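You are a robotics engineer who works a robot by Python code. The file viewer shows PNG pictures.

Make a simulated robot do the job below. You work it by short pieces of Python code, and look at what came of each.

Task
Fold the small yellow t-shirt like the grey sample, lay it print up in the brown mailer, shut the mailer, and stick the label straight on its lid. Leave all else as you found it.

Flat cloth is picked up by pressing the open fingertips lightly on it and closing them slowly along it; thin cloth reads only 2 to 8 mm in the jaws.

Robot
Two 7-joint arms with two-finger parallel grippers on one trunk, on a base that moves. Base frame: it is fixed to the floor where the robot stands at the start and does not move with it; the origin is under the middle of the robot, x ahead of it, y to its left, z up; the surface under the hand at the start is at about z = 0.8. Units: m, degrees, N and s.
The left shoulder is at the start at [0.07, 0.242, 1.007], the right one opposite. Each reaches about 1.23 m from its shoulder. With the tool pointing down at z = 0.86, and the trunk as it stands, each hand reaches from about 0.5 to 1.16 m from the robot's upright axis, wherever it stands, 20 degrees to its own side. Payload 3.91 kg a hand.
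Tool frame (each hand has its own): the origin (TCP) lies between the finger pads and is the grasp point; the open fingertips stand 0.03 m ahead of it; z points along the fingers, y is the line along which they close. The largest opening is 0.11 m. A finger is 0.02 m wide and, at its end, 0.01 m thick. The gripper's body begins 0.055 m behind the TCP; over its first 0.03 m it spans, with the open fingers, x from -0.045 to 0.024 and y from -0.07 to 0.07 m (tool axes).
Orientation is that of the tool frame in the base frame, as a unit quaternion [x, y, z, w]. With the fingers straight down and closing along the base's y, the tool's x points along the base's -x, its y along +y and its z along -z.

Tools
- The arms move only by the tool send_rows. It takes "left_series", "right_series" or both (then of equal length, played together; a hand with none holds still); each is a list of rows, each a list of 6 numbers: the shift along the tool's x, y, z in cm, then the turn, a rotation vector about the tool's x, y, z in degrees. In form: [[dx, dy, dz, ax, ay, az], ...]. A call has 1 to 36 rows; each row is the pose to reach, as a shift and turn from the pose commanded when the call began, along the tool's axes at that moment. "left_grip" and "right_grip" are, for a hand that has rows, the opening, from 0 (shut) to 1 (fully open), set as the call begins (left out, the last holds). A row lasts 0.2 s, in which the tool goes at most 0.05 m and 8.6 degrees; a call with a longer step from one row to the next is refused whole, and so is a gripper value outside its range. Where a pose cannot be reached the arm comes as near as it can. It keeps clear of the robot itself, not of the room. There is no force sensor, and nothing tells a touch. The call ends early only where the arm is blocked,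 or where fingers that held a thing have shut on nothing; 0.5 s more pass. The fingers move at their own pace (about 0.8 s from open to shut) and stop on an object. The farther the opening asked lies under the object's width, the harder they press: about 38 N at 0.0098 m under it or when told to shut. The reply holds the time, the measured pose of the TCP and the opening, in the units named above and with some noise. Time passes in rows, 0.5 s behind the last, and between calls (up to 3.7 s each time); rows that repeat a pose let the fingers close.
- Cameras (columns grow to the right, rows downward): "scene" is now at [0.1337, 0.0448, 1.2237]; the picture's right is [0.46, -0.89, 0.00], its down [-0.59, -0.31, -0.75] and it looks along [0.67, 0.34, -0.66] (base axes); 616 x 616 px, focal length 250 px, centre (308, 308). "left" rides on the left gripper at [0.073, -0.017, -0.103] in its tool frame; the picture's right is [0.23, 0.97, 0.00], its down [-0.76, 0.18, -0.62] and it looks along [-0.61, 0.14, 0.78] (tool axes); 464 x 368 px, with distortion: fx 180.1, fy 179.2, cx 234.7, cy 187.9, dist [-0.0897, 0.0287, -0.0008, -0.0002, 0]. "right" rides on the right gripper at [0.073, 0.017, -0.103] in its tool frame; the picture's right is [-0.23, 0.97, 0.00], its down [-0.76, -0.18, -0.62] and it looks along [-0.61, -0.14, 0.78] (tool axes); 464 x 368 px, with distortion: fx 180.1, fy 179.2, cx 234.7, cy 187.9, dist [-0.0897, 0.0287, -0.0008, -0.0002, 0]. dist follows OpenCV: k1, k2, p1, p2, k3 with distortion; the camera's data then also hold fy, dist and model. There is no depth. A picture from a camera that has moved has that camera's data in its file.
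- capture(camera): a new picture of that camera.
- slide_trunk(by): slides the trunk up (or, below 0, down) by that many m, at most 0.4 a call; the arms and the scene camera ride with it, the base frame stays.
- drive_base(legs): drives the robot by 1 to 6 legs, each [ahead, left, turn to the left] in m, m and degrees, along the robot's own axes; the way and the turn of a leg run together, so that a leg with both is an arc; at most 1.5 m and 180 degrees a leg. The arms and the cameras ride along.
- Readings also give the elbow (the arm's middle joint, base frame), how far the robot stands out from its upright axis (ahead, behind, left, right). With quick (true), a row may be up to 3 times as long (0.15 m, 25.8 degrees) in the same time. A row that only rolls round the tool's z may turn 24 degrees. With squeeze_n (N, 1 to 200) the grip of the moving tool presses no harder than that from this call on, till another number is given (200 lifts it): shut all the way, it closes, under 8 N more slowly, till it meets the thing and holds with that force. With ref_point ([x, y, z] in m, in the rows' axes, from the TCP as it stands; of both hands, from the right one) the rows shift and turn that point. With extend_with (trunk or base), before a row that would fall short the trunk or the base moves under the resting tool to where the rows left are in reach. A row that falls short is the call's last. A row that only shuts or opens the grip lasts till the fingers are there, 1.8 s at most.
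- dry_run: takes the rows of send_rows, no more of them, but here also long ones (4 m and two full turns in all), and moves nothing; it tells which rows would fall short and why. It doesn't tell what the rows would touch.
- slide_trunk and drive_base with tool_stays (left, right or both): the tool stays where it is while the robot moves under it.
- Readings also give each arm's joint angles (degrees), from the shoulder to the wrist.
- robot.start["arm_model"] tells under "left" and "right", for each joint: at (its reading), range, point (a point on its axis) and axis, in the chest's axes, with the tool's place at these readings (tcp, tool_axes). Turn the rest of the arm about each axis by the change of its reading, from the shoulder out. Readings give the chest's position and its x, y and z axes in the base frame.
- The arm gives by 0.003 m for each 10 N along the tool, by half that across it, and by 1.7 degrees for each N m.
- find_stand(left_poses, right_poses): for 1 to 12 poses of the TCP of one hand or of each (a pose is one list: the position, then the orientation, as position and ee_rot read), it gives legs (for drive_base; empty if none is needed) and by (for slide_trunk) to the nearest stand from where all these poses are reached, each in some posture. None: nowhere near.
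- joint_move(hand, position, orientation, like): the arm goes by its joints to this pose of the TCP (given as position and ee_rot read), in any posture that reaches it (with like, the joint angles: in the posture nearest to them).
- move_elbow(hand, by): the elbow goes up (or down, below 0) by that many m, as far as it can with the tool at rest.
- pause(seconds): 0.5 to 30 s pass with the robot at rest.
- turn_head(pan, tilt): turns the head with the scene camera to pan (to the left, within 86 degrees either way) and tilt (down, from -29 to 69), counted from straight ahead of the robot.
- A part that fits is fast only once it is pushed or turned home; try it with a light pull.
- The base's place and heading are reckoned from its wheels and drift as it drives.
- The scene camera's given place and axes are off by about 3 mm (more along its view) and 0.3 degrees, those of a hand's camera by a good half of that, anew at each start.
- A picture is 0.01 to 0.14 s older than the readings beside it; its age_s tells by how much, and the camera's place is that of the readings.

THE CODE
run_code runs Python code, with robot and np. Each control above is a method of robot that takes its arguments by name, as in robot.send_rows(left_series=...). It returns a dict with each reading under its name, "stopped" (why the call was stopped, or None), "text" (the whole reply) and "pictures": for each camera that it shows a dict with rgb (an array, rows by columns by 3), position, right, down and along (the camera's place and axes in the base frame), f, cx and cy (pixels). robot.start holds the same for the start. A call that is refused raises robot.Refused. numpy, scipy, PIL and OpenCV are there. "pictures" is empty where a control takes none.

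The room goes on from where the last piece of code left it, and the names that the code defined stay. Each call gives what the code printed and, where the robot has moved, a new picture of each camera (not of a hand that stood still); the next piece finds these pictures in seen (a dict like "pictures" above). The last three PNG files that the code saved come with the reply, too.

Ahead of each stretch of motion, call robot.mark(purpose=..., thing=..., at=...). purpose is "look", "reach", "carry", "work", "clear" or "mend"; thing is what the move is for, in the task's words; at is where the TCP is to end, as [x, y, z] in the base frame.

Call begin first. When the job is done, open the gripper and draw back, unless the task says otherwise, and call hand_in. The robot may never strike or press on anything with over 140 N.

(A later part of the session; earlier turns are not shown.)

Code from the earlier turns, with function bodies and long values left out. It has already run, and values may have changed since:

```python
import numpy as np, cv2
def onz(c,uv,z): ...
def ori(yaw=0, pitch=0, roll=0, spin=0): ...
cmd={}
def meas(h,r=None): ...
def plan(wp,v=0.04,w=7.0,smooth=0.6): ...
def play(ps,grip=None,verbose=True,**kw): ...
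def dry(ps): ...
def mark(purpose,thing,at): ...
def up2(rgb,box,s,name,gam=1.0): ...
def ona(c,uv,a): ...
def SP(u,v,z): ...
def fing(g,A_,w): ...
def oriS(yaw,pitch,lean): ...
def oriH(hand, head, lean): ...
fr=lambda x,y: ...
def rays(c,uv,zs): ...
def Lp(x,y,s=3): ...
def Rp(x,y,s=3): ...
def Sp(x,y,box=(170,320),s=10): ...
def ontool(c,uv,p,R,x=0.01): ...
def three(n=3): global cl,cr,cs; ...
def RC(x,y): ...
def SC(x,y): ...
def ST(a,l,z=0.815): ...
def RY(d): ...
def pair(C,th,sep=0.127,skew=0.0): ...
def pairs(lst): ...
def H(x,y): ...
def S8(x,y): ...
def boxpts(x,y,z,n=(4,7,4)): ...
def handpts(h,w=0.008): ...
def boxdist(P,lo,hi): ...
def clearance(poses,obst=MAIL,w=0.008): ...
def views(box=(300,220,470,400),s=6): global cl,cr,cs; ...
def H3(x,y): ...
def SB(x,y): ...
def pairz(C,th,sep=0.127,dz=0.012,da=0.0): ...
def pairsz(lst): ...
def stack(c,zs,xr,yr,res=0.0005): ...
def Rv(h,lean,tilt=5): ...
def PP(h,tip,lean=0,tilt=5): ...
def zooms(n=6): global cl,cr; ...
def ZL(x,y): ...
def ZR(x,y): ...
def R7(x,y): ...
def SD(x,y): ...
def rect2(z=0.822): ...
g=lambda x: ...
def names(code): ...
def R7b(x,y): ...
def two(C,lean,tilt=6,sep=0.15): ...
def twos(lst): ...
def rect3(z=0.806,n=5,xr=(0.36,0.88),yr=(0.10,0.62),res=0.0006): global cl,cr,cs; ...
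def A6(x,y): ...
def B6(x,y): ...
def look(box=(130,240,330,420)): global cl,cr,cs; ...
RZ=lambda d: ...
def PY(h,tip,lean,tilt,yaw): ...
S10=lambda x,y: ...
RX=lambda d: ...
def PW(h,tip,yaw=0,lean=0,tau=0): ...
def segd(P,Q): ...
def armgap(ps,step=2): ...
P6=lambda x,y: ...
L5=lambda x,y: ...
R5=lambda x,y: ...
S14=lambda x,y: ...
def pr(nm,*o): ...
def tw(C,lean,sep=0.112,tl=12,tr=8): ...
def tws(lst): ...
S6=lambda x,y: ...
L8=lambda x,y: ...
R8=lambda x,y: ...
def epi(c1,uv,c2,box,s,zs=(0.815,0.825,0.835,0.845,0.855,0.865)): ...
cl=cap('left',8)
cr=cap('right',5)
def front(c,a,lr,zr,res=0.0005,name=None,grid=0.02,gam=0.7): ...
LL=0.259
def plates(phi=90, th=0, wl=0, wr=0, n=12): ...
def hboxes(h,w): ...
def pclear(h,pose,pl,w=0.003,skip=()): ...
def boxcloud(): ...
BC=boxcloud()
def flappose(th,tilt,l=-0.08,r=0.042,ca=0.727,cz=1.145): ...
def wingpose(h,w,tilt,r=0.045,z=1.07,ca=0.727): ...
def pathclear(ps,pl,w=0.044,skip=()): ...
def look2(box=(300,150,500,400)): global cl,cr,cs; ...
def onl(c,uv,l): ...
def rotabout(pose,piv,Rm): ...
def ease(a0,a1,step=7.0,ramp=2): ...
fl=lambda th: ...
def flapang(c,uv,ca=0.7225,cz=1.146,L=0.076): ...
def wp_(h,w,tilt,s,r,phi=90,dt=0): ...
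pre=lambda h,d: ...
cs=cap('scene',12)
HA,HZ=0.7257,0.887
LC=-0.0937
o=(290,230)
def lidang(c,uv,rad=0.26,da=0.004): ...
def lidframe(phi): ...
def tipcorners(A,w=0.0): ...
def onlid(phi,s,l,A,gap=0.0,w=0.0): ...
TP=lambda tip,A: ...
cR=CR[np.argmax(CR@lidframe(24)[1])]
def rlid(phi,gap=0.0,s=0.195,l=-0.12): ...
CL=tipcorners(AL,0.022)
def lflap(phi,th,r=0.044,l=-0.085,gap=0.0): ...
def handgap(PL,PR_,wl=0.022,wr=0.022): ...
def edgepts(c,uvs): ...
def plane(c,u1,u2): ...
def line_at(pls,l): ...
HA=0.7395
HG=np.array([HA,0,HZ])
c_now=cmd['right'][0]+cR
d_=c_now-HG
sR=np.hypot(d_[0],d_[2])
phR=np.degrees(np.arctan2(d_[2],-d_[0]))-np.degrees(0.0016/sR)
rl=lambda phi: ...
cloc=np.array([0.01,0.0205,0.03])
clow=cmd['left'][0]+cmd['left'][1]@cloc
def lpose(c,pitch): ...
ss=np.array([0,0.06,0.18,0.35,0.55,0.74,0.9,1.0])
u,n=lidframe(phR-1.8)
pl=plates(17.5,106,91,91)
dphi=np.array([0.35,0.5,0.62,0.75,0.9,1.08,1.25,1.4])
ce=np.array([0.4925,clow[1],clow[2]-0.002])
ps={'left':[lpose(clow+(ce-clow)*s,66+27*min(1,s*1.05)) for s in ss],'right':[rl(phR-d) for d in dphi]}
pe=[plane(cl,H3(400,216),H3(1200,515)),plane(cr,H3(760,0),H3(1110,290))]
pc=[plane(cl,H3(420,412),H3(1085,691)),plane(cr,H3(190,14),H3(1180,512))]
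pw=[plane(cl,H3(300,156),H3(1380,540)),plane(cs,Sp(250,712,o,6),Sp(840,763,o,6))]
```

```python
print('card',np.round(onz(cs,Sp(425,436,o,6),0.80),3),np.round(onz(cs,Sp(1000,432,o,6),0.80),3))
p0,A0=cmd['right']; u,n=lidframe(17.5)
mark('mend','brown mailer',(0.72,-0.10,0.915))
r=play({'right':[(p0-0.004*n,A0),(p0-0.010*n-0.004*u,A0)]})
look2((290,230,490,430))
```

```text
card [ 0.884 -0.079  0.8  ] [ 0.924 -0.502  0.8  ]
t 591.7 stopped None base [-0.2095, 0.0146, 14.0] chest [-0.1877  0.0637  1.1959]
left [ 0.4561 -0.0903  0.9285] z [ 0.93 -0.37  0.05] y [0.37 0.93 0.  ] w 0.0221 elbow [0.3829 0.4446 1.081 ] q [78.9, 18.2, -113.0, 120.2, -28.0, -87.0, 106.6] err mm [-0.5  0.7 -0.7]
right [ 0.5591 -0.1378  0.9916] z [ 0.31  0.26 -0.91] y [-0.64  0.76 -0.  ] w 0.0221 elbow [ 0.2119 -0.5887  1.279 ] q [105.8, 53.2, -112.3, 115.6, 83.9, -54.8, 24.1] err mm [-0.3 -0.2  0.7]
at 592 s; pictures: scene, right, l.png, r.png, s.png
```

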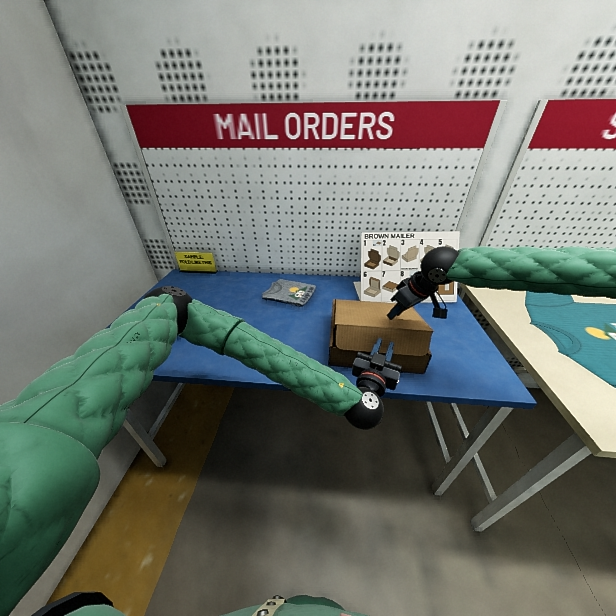

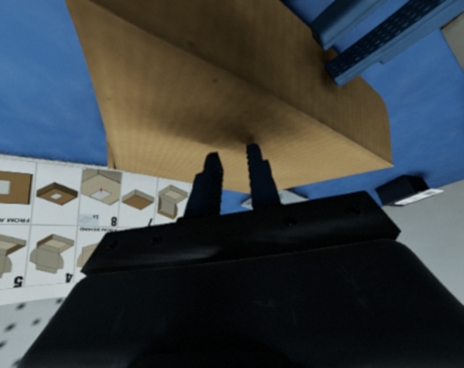

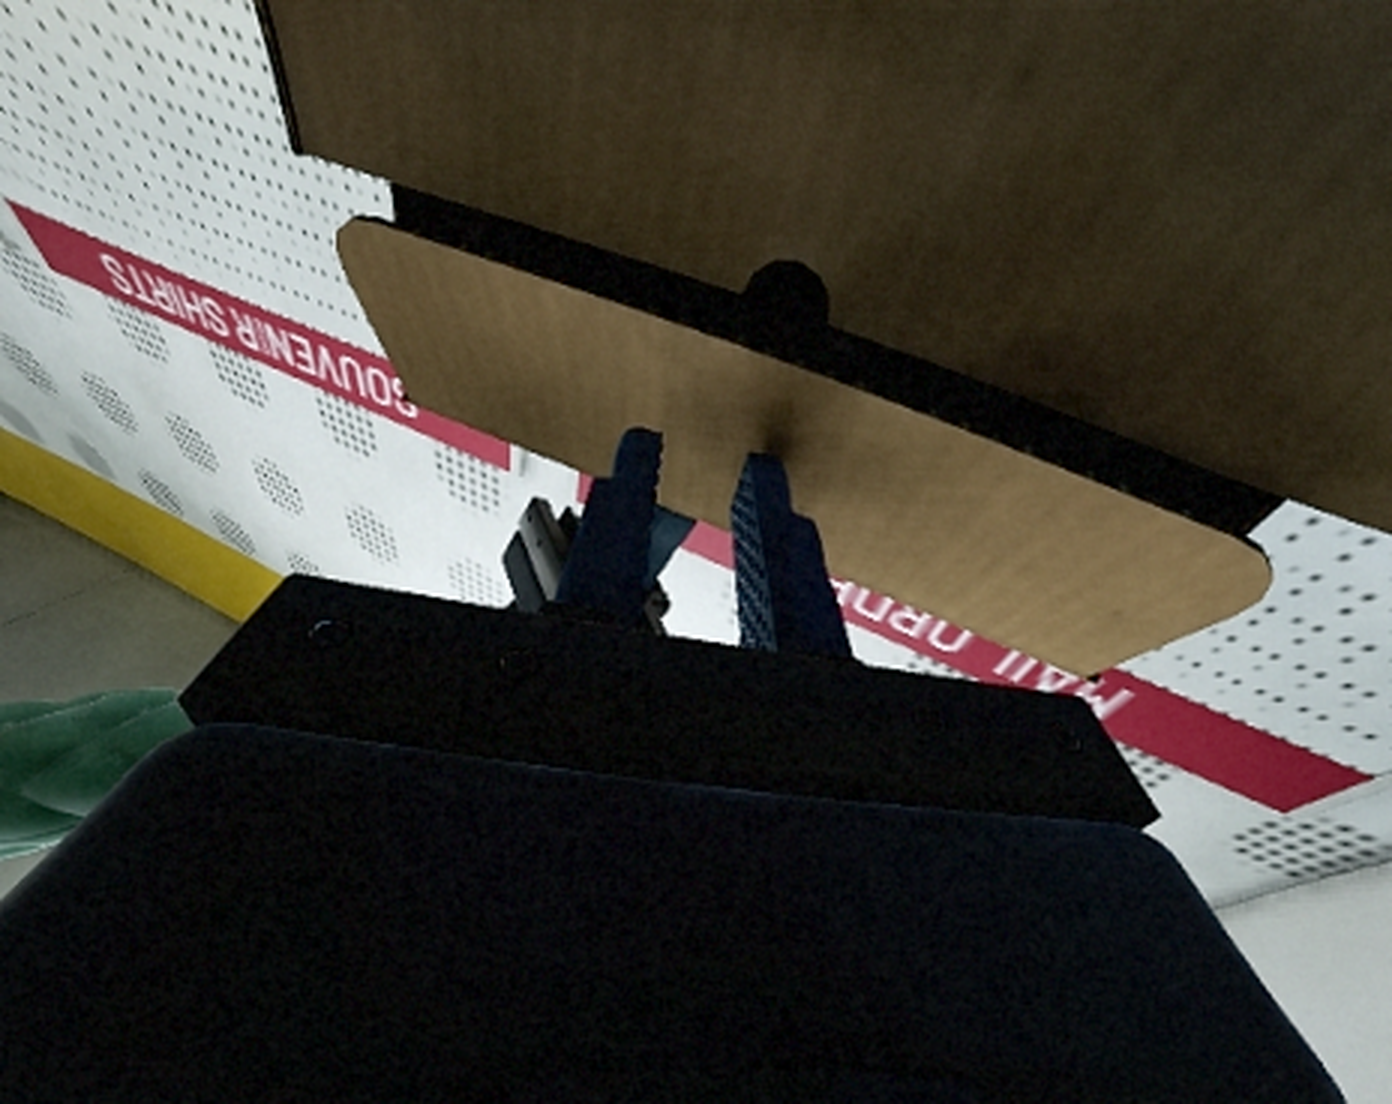

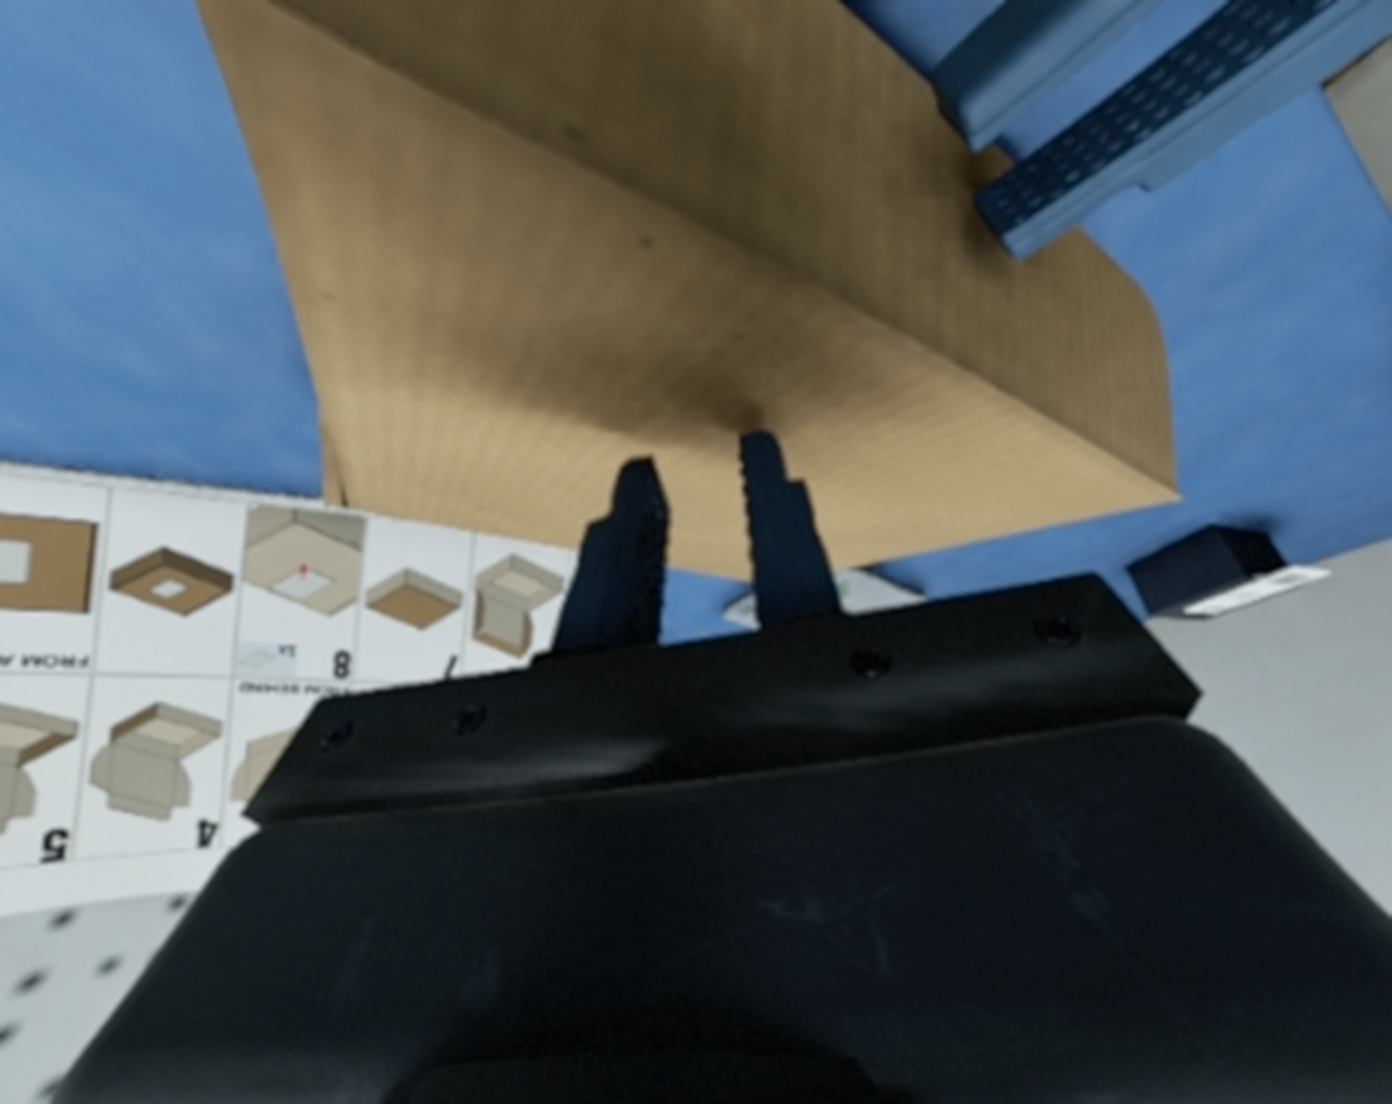

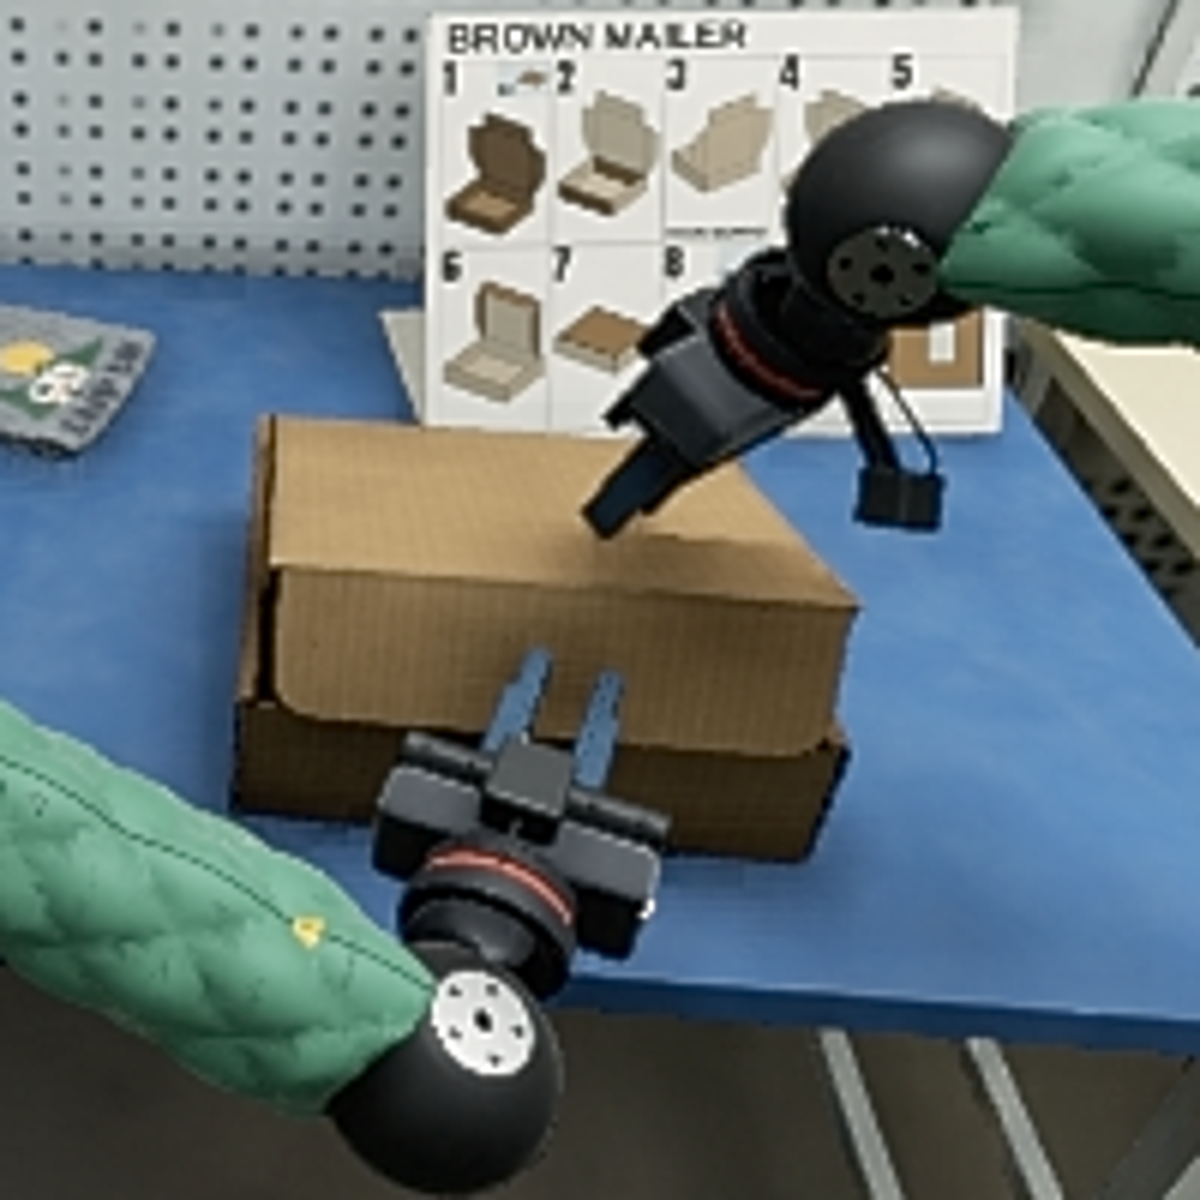

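```python
FRs=onz(cs,Sp(850,753,o,6),0.886); FLs=onz(cs,Sp(237,701,o,6),0.886); BLs=onz(cs,Sp(257,415,o,6),0.886)
print('FR',np.round(FRs,4),'FL',np.round(FLs,4),'BL',np.round(BLs,4))
print('BR right cam',np.round(onz(cr,H3(326,503),0.886),4),'hinge',[np.round(onz(cr,H3(*uv),0.888),4) for uv in ((350,507),(560,543),(720,574))])
pe=[plane(cl,H3(400,224),H3(1200,522)),plane(cr,H3(840,0),H3(1130,272))]
pc=[plane(cl,H3(425,406),H3(1085,678)),plane(cr,H3(280,2),H3(1168,494))]
for l in (-0.2,-0.094,0.0): print(l,'edge',np.round(line_at(pe,l),4),'crease',np.round(line_at(pc,l),4))
print('wall by left cam z=.885',[np.round(onz(cl,H3(*uv),0.885),4) for uv in ((312,154),(700,276),(1000,386),(1380,527))])
pr('card top L',(cs,Sp(432,14,o,6)),(cs,Sp(432,14,o,6))) if False else None
# card plane from its bottom corners and its known tilt: rays of the top corners
for a_ in (0.93,0.96,1.0): print(a_,np.round(ona(cs,Sp(432,14,o,6),a_),3))
```

```text
FR [ 0.4947 -0.2411  0.886 ] FL [0.5056 0.0565 0.886 ] BL [0.7703 0.0485 0.886 ]
BR right cam [ 0.7464 -0.251   0.886 ] hinge [array([ 0.7431, -0.2393,  0.888 ]), array([ 0.7445, -0.1278,  0.888 ]), array([ 0.7509, -0.0135,  0.888 ])]
-0.2 edge [0.4771 0.891 ] crease [0.5047 0.9641]
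-0.094 edge [0.4808 0.8915] crease [0.5093 0.9642]
0.0 edge [0.4841 0.8919] crease [0.5133 0.9644]
wall by left cam z=.885 [array([ 0.4917, -0.2476,  0.885 ]), array([ 0.4983, -0.1217,  0.885 ]), array([ 0.4994, -0.0425,  0.885 ]), array([0.5045, 0.0479, 0.885 ])]
0.93 [ 0.93  -0.052  1.098]
0.96 [ 0.96  -0.056  1.088]
1.0 [ 1.    -0.061  1.075]
at 592 s; pictures: none, as the robot has not moved
```

```python
BO=np.array([0.756,-0.102,0.887]); BPSI=-2.4
def toW(P): return (BO+RZ(BPSI)@P[0],RZ(BPSI)@P[1])
def platesW(phi,th,w=91):
    pl=plates(phi,th,w,w); pl['box']=BC+np.array([HA-0.7255,0.001,-0.001]); H0=np.array([HA,LC,HZ])
    pl={k:(v-H0)@RZ(BPSI).T+BO for k,v in pl.items()}
    y,z=np.meshgrid(np.linspace(-0.15,0.15,61),np.linspace(-0.087,0,30)); pl['back']=np.stack([np.full(y.size,0.0015),y.ravel(),z.ravel()],1)@RZ(BPSI).T+BO
    y,z=np.meshgrid(np.linspace(-0.5,-0.06,45),np.linspace(0,0.3,31)); pl['card']=np.stack([0.884-0.095*(y.ravel()+0.079)+0.12*z.ravel(),y.ravel(),0.8+z.ravel()],1)
    return pl
WS=0.10
def straddle(phi,lam,rgap,lgap,y=0.008,tilt=18):
    A=Rv('right',-lam,tilt); u,n=lidframe(phi)
    rear=np.array([[sx*0.01,-WS/2,0.03] for sx in (1,-1)])@A.T
    fr=np.array([[sx*0.01,WS/2+d,0.03] for sx in (1,-1) for d in (0,0.009)])@A.T
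    cr_=rear[np.argmin(rear[:,0])]; x=0.0015+rgap-cr_[0]; yy=y-cr_[1]
    cf=fr[np.argmax(fr@n)]; z=(-(0.0016+lgap)-n[0]*(x+cf[0]))/n[2]-cf[2]
    p=np.array([x,yy,z]); return (p,A),p+cr_,p+cf
for lam in (26,30,34):
    P,c1,c2=straddle(17.1,lam,0,0); print(lam,'rear',np.round(c1,3),'front',np.round(c2,3))
S1=toW(straddle(17.1,31,0.008,0.003)[0]); S0_=toW(straddle(17.1,22,0.016,0.022)[0])
p0,A0=cmd['right']
ps=plan({'right':[(p0+np.array([0.02,0,0.022]),A0),(S0_[0]+np.array([-0.045,-0.01,0.03]),RZ(BPSI-12)@Rv('right',-10,18)),S0_,S1]},v=[0.03,0.035,0.025,0.015],w=7,smooth=0.5)
ps['right'][0]=(p0+np.array([0.006,0,0.011]),A0)
pl=platesW(17.1,86)
for i,P in enumerate(ps['right']):
    c_=pclear('right',P,pl,WS); print(i,np.round(P[0]+0.03*P[1][:,2],3),c_['lid'],c_['back'],c_['card'],handgap(cmd['left'],P,0.022,WS))
armgap(ps); r=dry(ps)
```

```text
26 rear [ 0.002  0.008 -0.015] front [-0.088  0.008  0.029]
30 rear [ 0.002  0.008 -0.022] front [-0.085  0.008  0.028]
34 rear [ 0.002  0.008 -0.029] front [-0.081  0.008  0.027]
0 [ 0.575 -0.13   0.975] (0.013, 'f+') (0.163, 'f-') (0.29, 'f-') (0.048, 'f+', 'f+')
1 [ 0.591 -0.128  0.981] (0.024, 'f+') (0.152, 'f-') (0.273, 'f-') (0.064, 'f+', 'f+')
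2 [ 0.61  -0.122  0.978] (0.027, 'f+') (0.133, 'f-') (0.25, 'f-') (0.076, 'f+', 'f+')
3 [ 0.628 -0.115  0.971] (0.026, 'f+') (0.112, 'f-') (0.225, 'body') (0.087, 'f+', 'f+')
4 [ 0.645 -0.109  0.964] (0.026, 'f+') (0.093, 'f-') (0.198, 'body') (0.101, 'f+', 'f+')
5 [ 0.663 -0.102  0.958] (0.027, 'f+') (0.074, 'f-') (0.172, 'body') (0.115, 'f+', 'f+')
6 [ 0.681 -0.096  0.951] (0.027, 'f+') (0.056, 'f-') (0.147, 'body') (0.131, 'f+', 'f+')
7 [ 0.697 -0.091  0.942] (0.027, 'f+') (0.04, 'f-') (0.123, 'body') (0.146, 'f+', 'f+')
8 [ 0.712 -0.087  0.932] (0.026, 'f+') (0.026, 'f-') (0.098, 'body') (0.161, 'f+', 'f+')
9 [ 0.724 -0.084  0.92 ] (0.018, 'f-') (0.017, 'f-') (0.07, 'body2') (0.175, 'f+', 'f+')
10 [ 0.727 -0.083  0.908] (0.015, 'f-') (0.013, 'f-') (0.045, 'wrist') (0.179, 'f+', 'f+')
11 [ 0.726 -0.083  0.896] (0.008, 'f+') (0.01, 'f-') (0.024, 'wrist') (0.179, 'f+', 'f+')
12 [ 0.725 -0.083  0.892] (0.005, 'f+') (0.008, 'f-') (0.016, 'wrist') (0.179, 'f+', 'f+')
gap [0.139, 0.169, 0.198, 0.232, 0.264, 0.283, 0.283, 0.283]
{'left': array([  78.,   19., -113.,  120.,  -28.,  -86.,  108.]), 'right': array([  86.,   24., -100.,   53.,  126.,  -96.,  -54.])}
dry: 13 rows; every row is in reach
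at 592 s; pictures: scene
```

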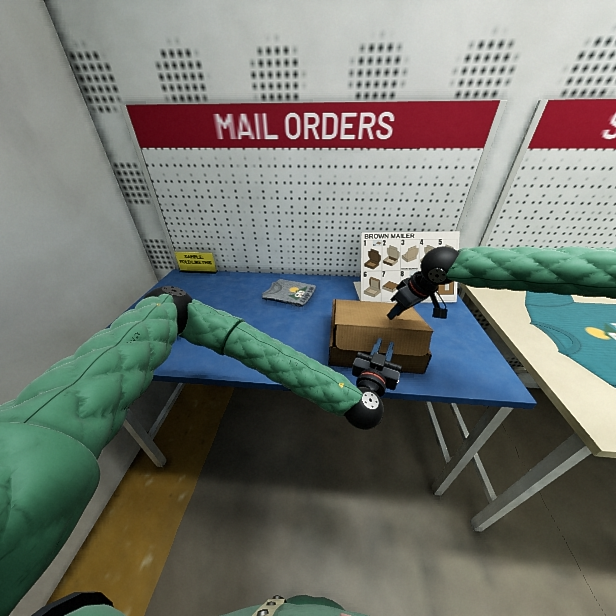

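```python
S1=toW(straddle(17.1,29,0.008,0.003)[0]); S0_=toW(straddle(17.1,21,0.016,0.022)[0])
ps=plan({'right':[(p0+np.array([0.02,0,0.022]),A0),(S0_[0]+np.array([-0.045,-0.01,0.03]),RZ(BPSI-12)@Rv('right',-10,18)),S0_,S1]},v=[0.03,0.035,0.025,0.015],w=7,smooth=0.5)
ps['right'][0]=(p0+np.array([0.006,0,0.012]),A0)
mark('reach','brown mailer',S1[0])
r=play(ps,grip={'right':WS/0.11}); look2((290,230,490,430))
```

```text
t 594.7 stopped None base [-0.2095, 0.0146, 14.1] chest [-0.1856  0.065   1.1951]
left [ 0.4559 -0.0904  0.9286] z [ 0.93 -0.37  0.05] y [0.37 0.93 0.  ] w 0.0221 elbow [0.3837 0.4434 1.081 ] q [79.0, 18.0, -113.0, 120.4, -27.9, -87.2, 106.4] err mm [-0.7  0.7 -0.6]
right [ 0.7375 -0.093   0.92  ] z [-0.44  0.33 -0.83] y [-0.88  0.03  0.48] w 0.1 elbow [ 0.373  -0.3805  1.184 ] q [89.6, 25.9, -103.0, 58.2, 127.3, -91.7, -54.3] err mm [ 0.1 -0.   0.8]
at 595 s; pictures: scene, right, l.png, r.png, s.png
```

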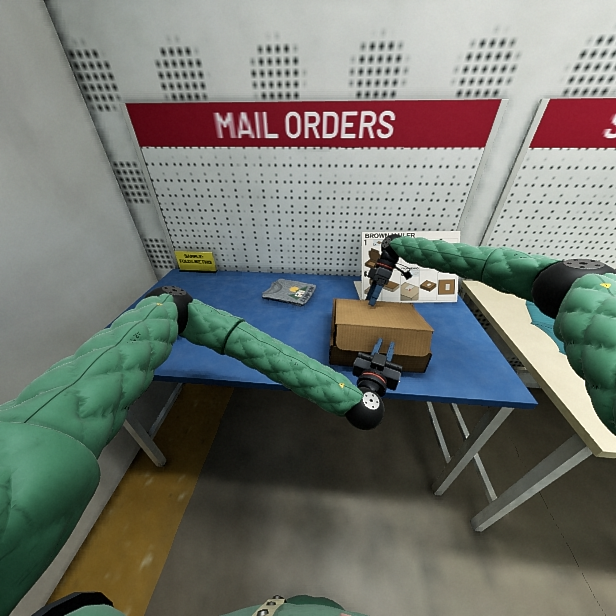

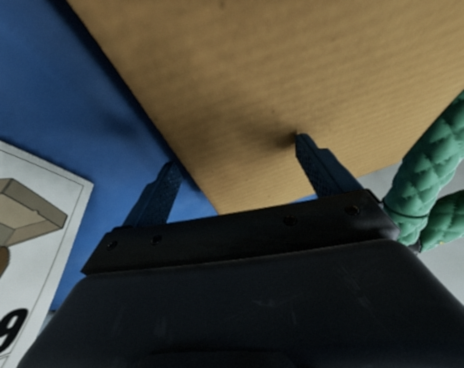

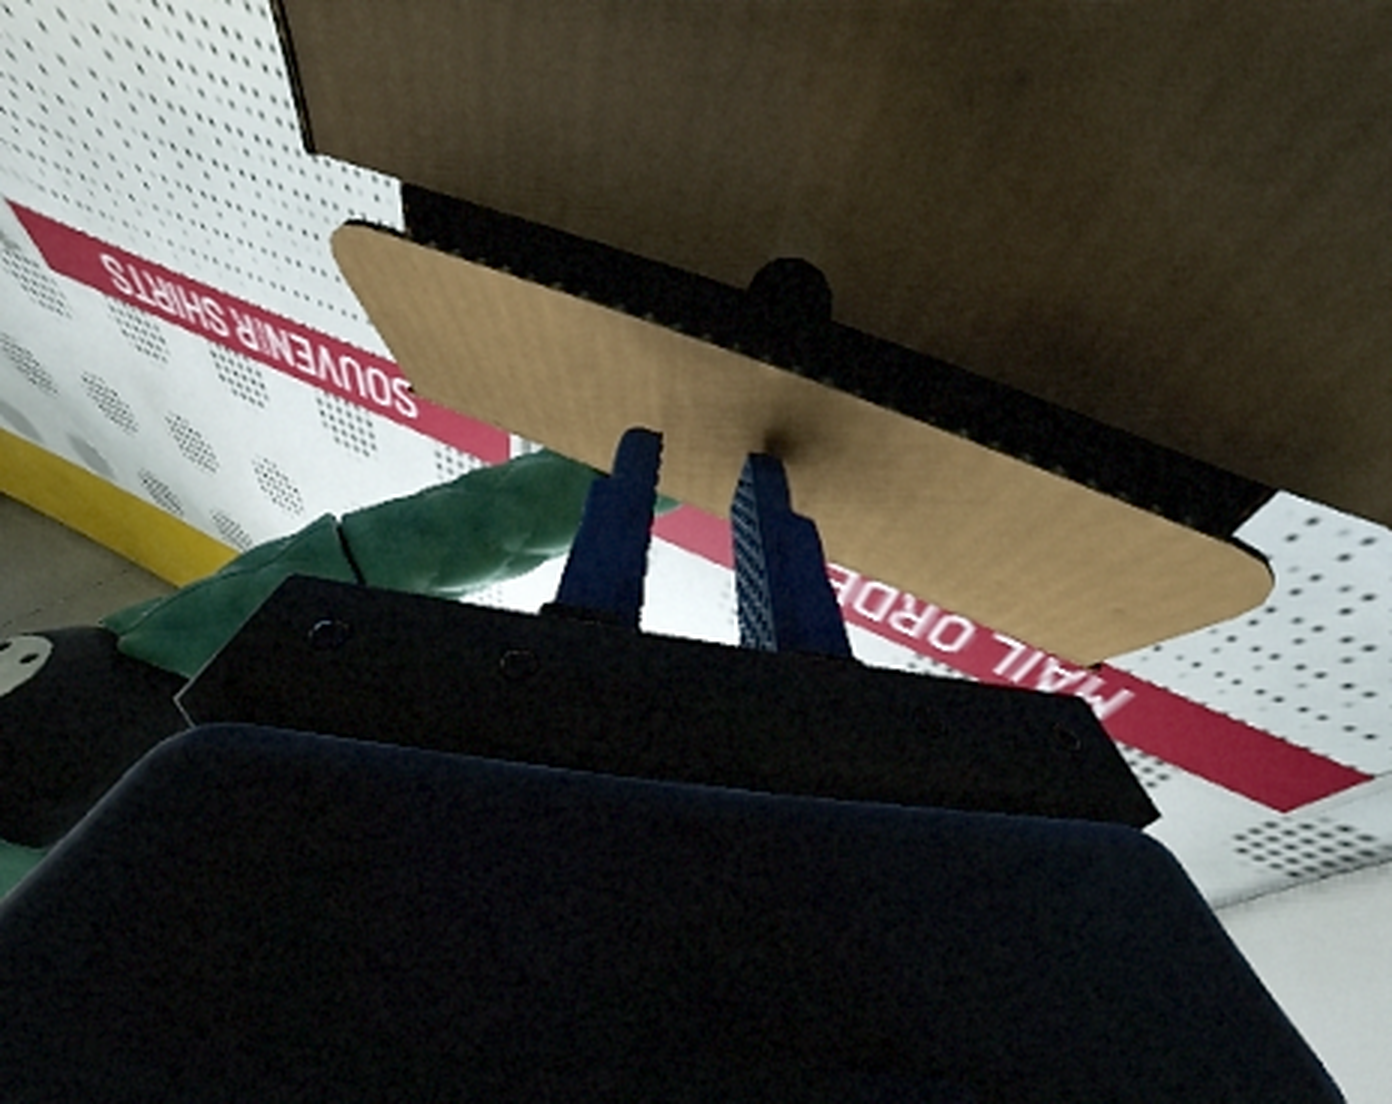

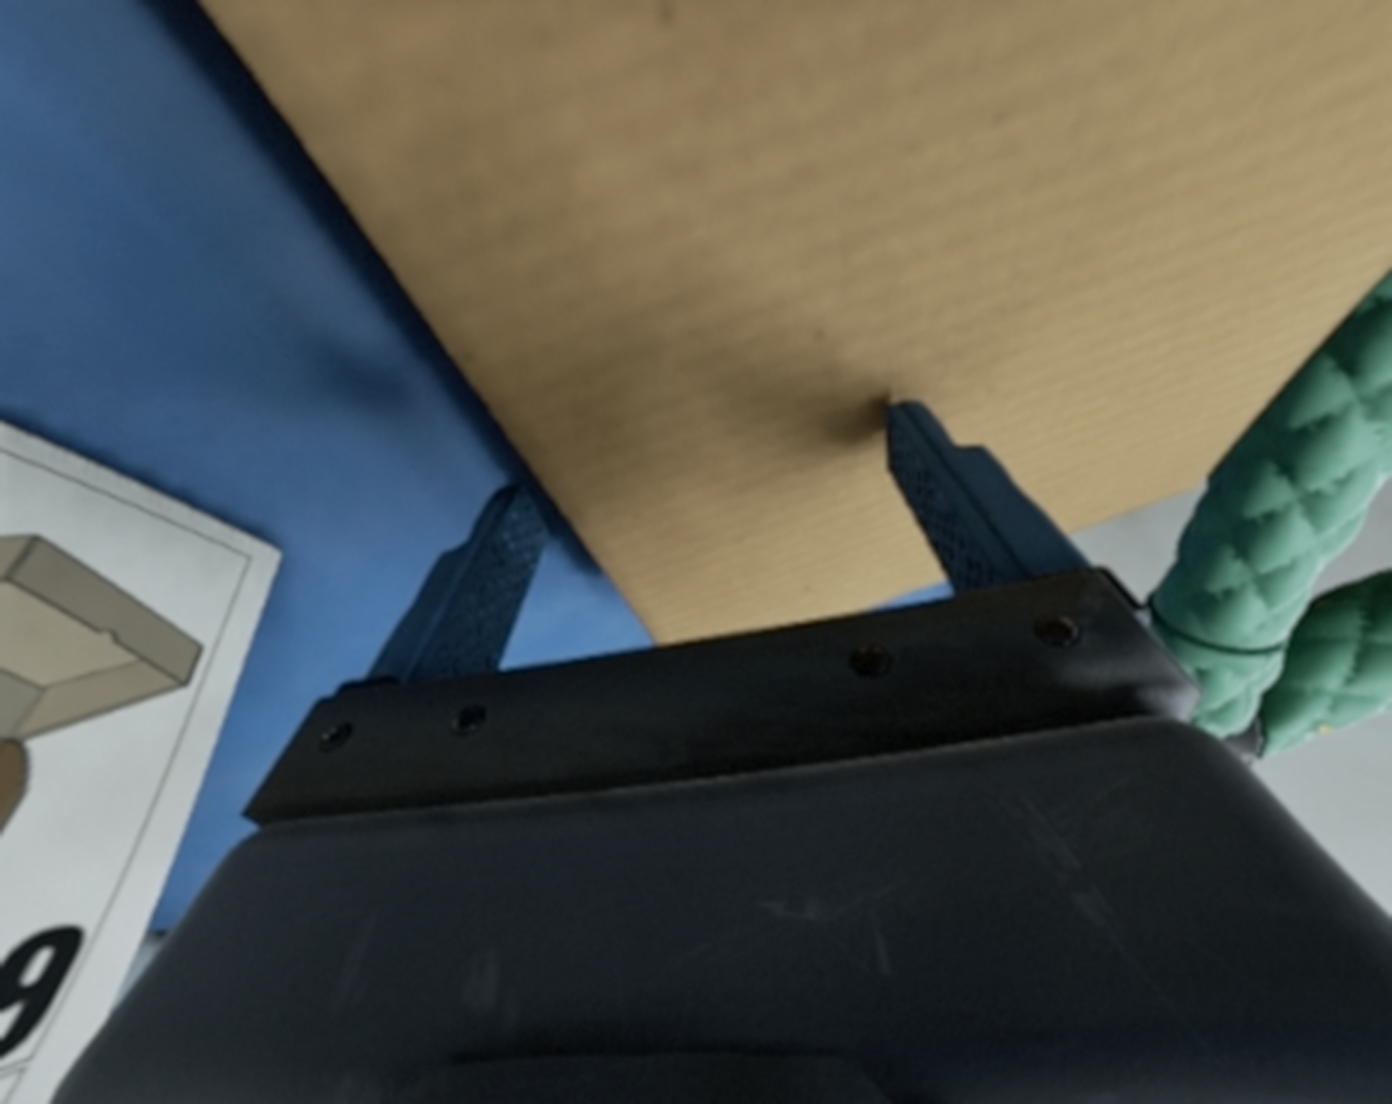

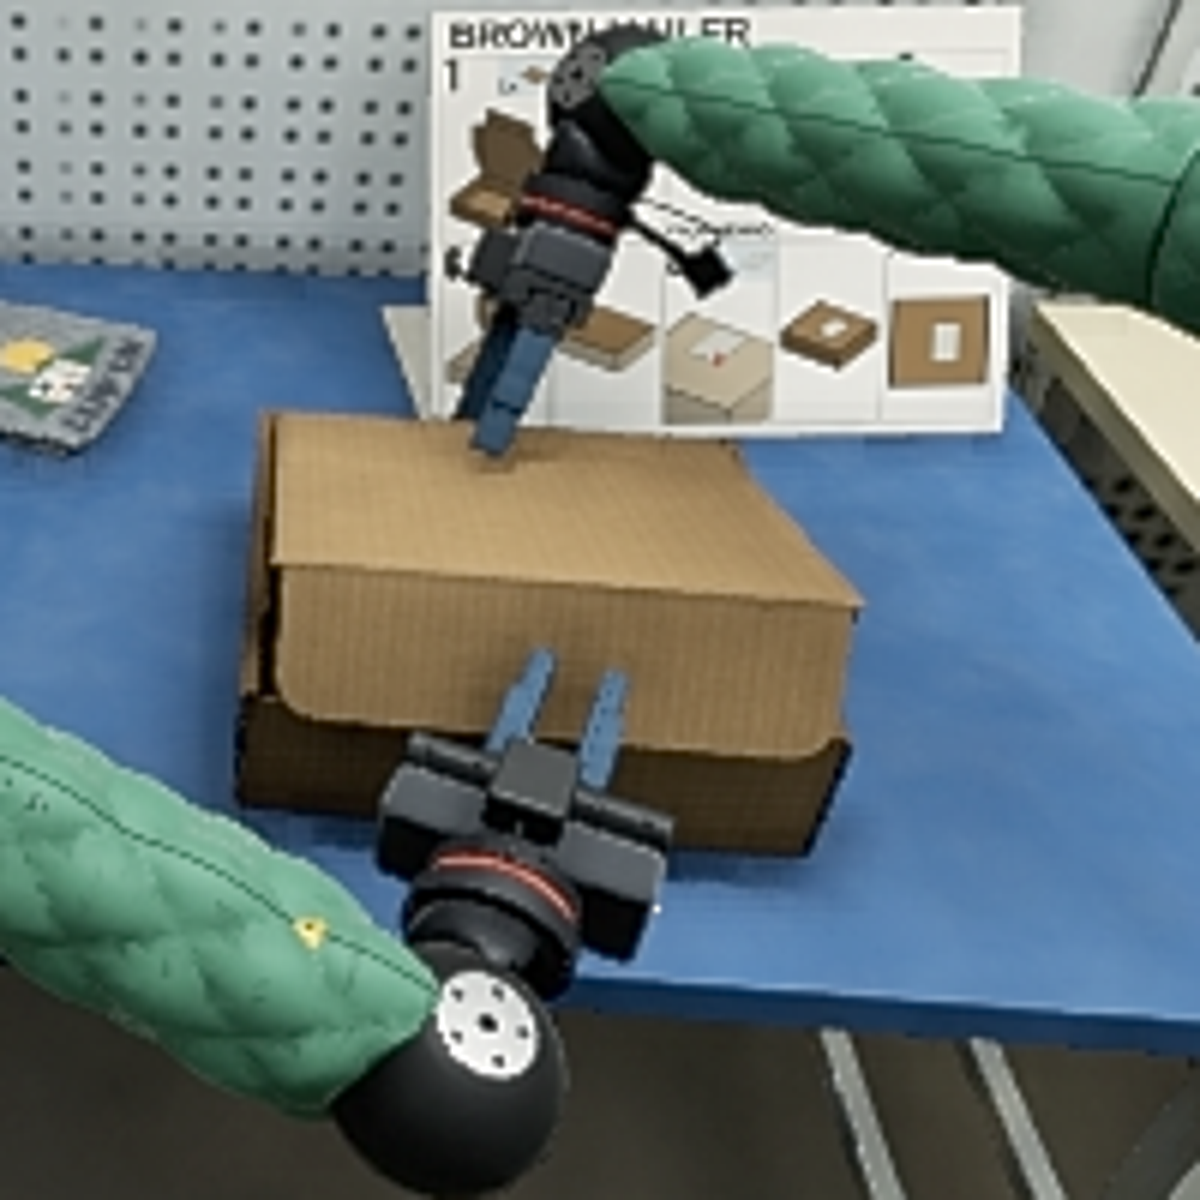

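```python
print('back edge',[np.round(onz(cr,H3(*uv),0.8885),4) for uv in ((197,2),(400,290),(530,470),(655,643))])
print('wall by left cam z=.885',[np.round(onz(cl,H3(*uv),0.885),4) for uv in ((325,153),(700,272),(1000,381),(1380,521))])
pc=[plane(cl,H3(430,398),H3(1085,666)),plane(cr,H3(1390,270),H3(1210,475))]
for l in (-0.094,0.0): print(l,'crease',np.round(line_at(pc,l),4))
print('crease by left cam',[np.round(onl(cl,H3(*uv),l),4) for uv,l in (((409,390),-0.231),((1103,665),0.044))])
P=meas('right'); print('rear corners',[np.round(P[0]+P[1]@np.array([sx*0.01,-0.05,0.03]),4) for sx in (1,-1)],'front',[np.round(P[0]+P[1]@np.array([sx*0.01,0.05,0.03]),4) for sx in (1,-1)])
P=meas('left'); print('left low',np.round(P[0]+P[1]@cloc,4))
```

```text
back edge [array([ 0.758 , -0.1942,  0.8885]), array([ 0.7599, -0.1594,  0.8885]), array([ 0.7613, -0.1126,  0.8885]), array([ 0.765 , -0.0115,  0.8885])]
wall by left cam z=.885 [array([ 0.4972, -0.2492,  0.885 ]), array([ 0.5019, -0.1233,  0.885 ]), array([ 0.5036, -0.0423,  0.885 ]), array([0.5093, 0.0506, 0.885 ])]
-0.094 crease [0.5106 0.9607]
0.0 crease [0.5165 0.9622]
crease by left cam [array([ 0.5012, -0.231 ,  0.9583]), array([0.5257, 0.044 , 0.964 ])]
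rear corners [array([ 0.7661, -0.0941,  0.8682]), array([ 0.7699, -0.0752,  0.8738])] front [array([ 0.6785, -0.0909,  0.9163]), array([ 0.6822, -0.072 ,  0.9218])]
left low [ 0.4918 -0.0827  0.9203]
at 595 s; pictures: none, as the robot has not moved
```

```python
ss=ease(0,1,0.17,2); p0,A0=cmd['right']; pl0,Al0=cmd['left']
ps={'right':[(p0+np.array([-0.029*s,0.010*max(0,(s-0.2)/0.8),0.002*min(1,2*s)]),RZ(2.0*s)@A0) for s in ss],'left':[(pl0+np.array([0,0,0.0015*min(1,2*s)]),Al0) for s in ss]}
mark('work','mailer lid flap',ps['right'][-1][0])
r=play(ps); look2((290,230,490,430))
```

```text
t 596.7 stopped None base [-0.2095, 0.0146, 14.1] chest [-0.1854  0.0648  1.1951]
left [ 0.455  -0.091   0.9303] z [ 0.93 -0.37  0.05] y [0.37 0.93 0.01] w 0.0218 elbow [0.3837 0.4434 1.081 ] q [79.0, 18.0, -112.8, 120.5, -27.8, -87.3, 106.2] err mm [-1.6  0.1 -0.4]
right [ 0.7096 -0.0834  0.9212] z [-0.46  0.32 -0.83] y [-0.88  0.    0.48] w 0.1007 elbow [ 0.3653 -0.3992  1.186 ] q [89.7, 28.1, -102.3, 64.4, 126.3, -90.7, -52.3] err mm [ 1.1 -0.5 -0. ]
at 597 s; pictures: scene, right, l.png, r.png, s.png
```

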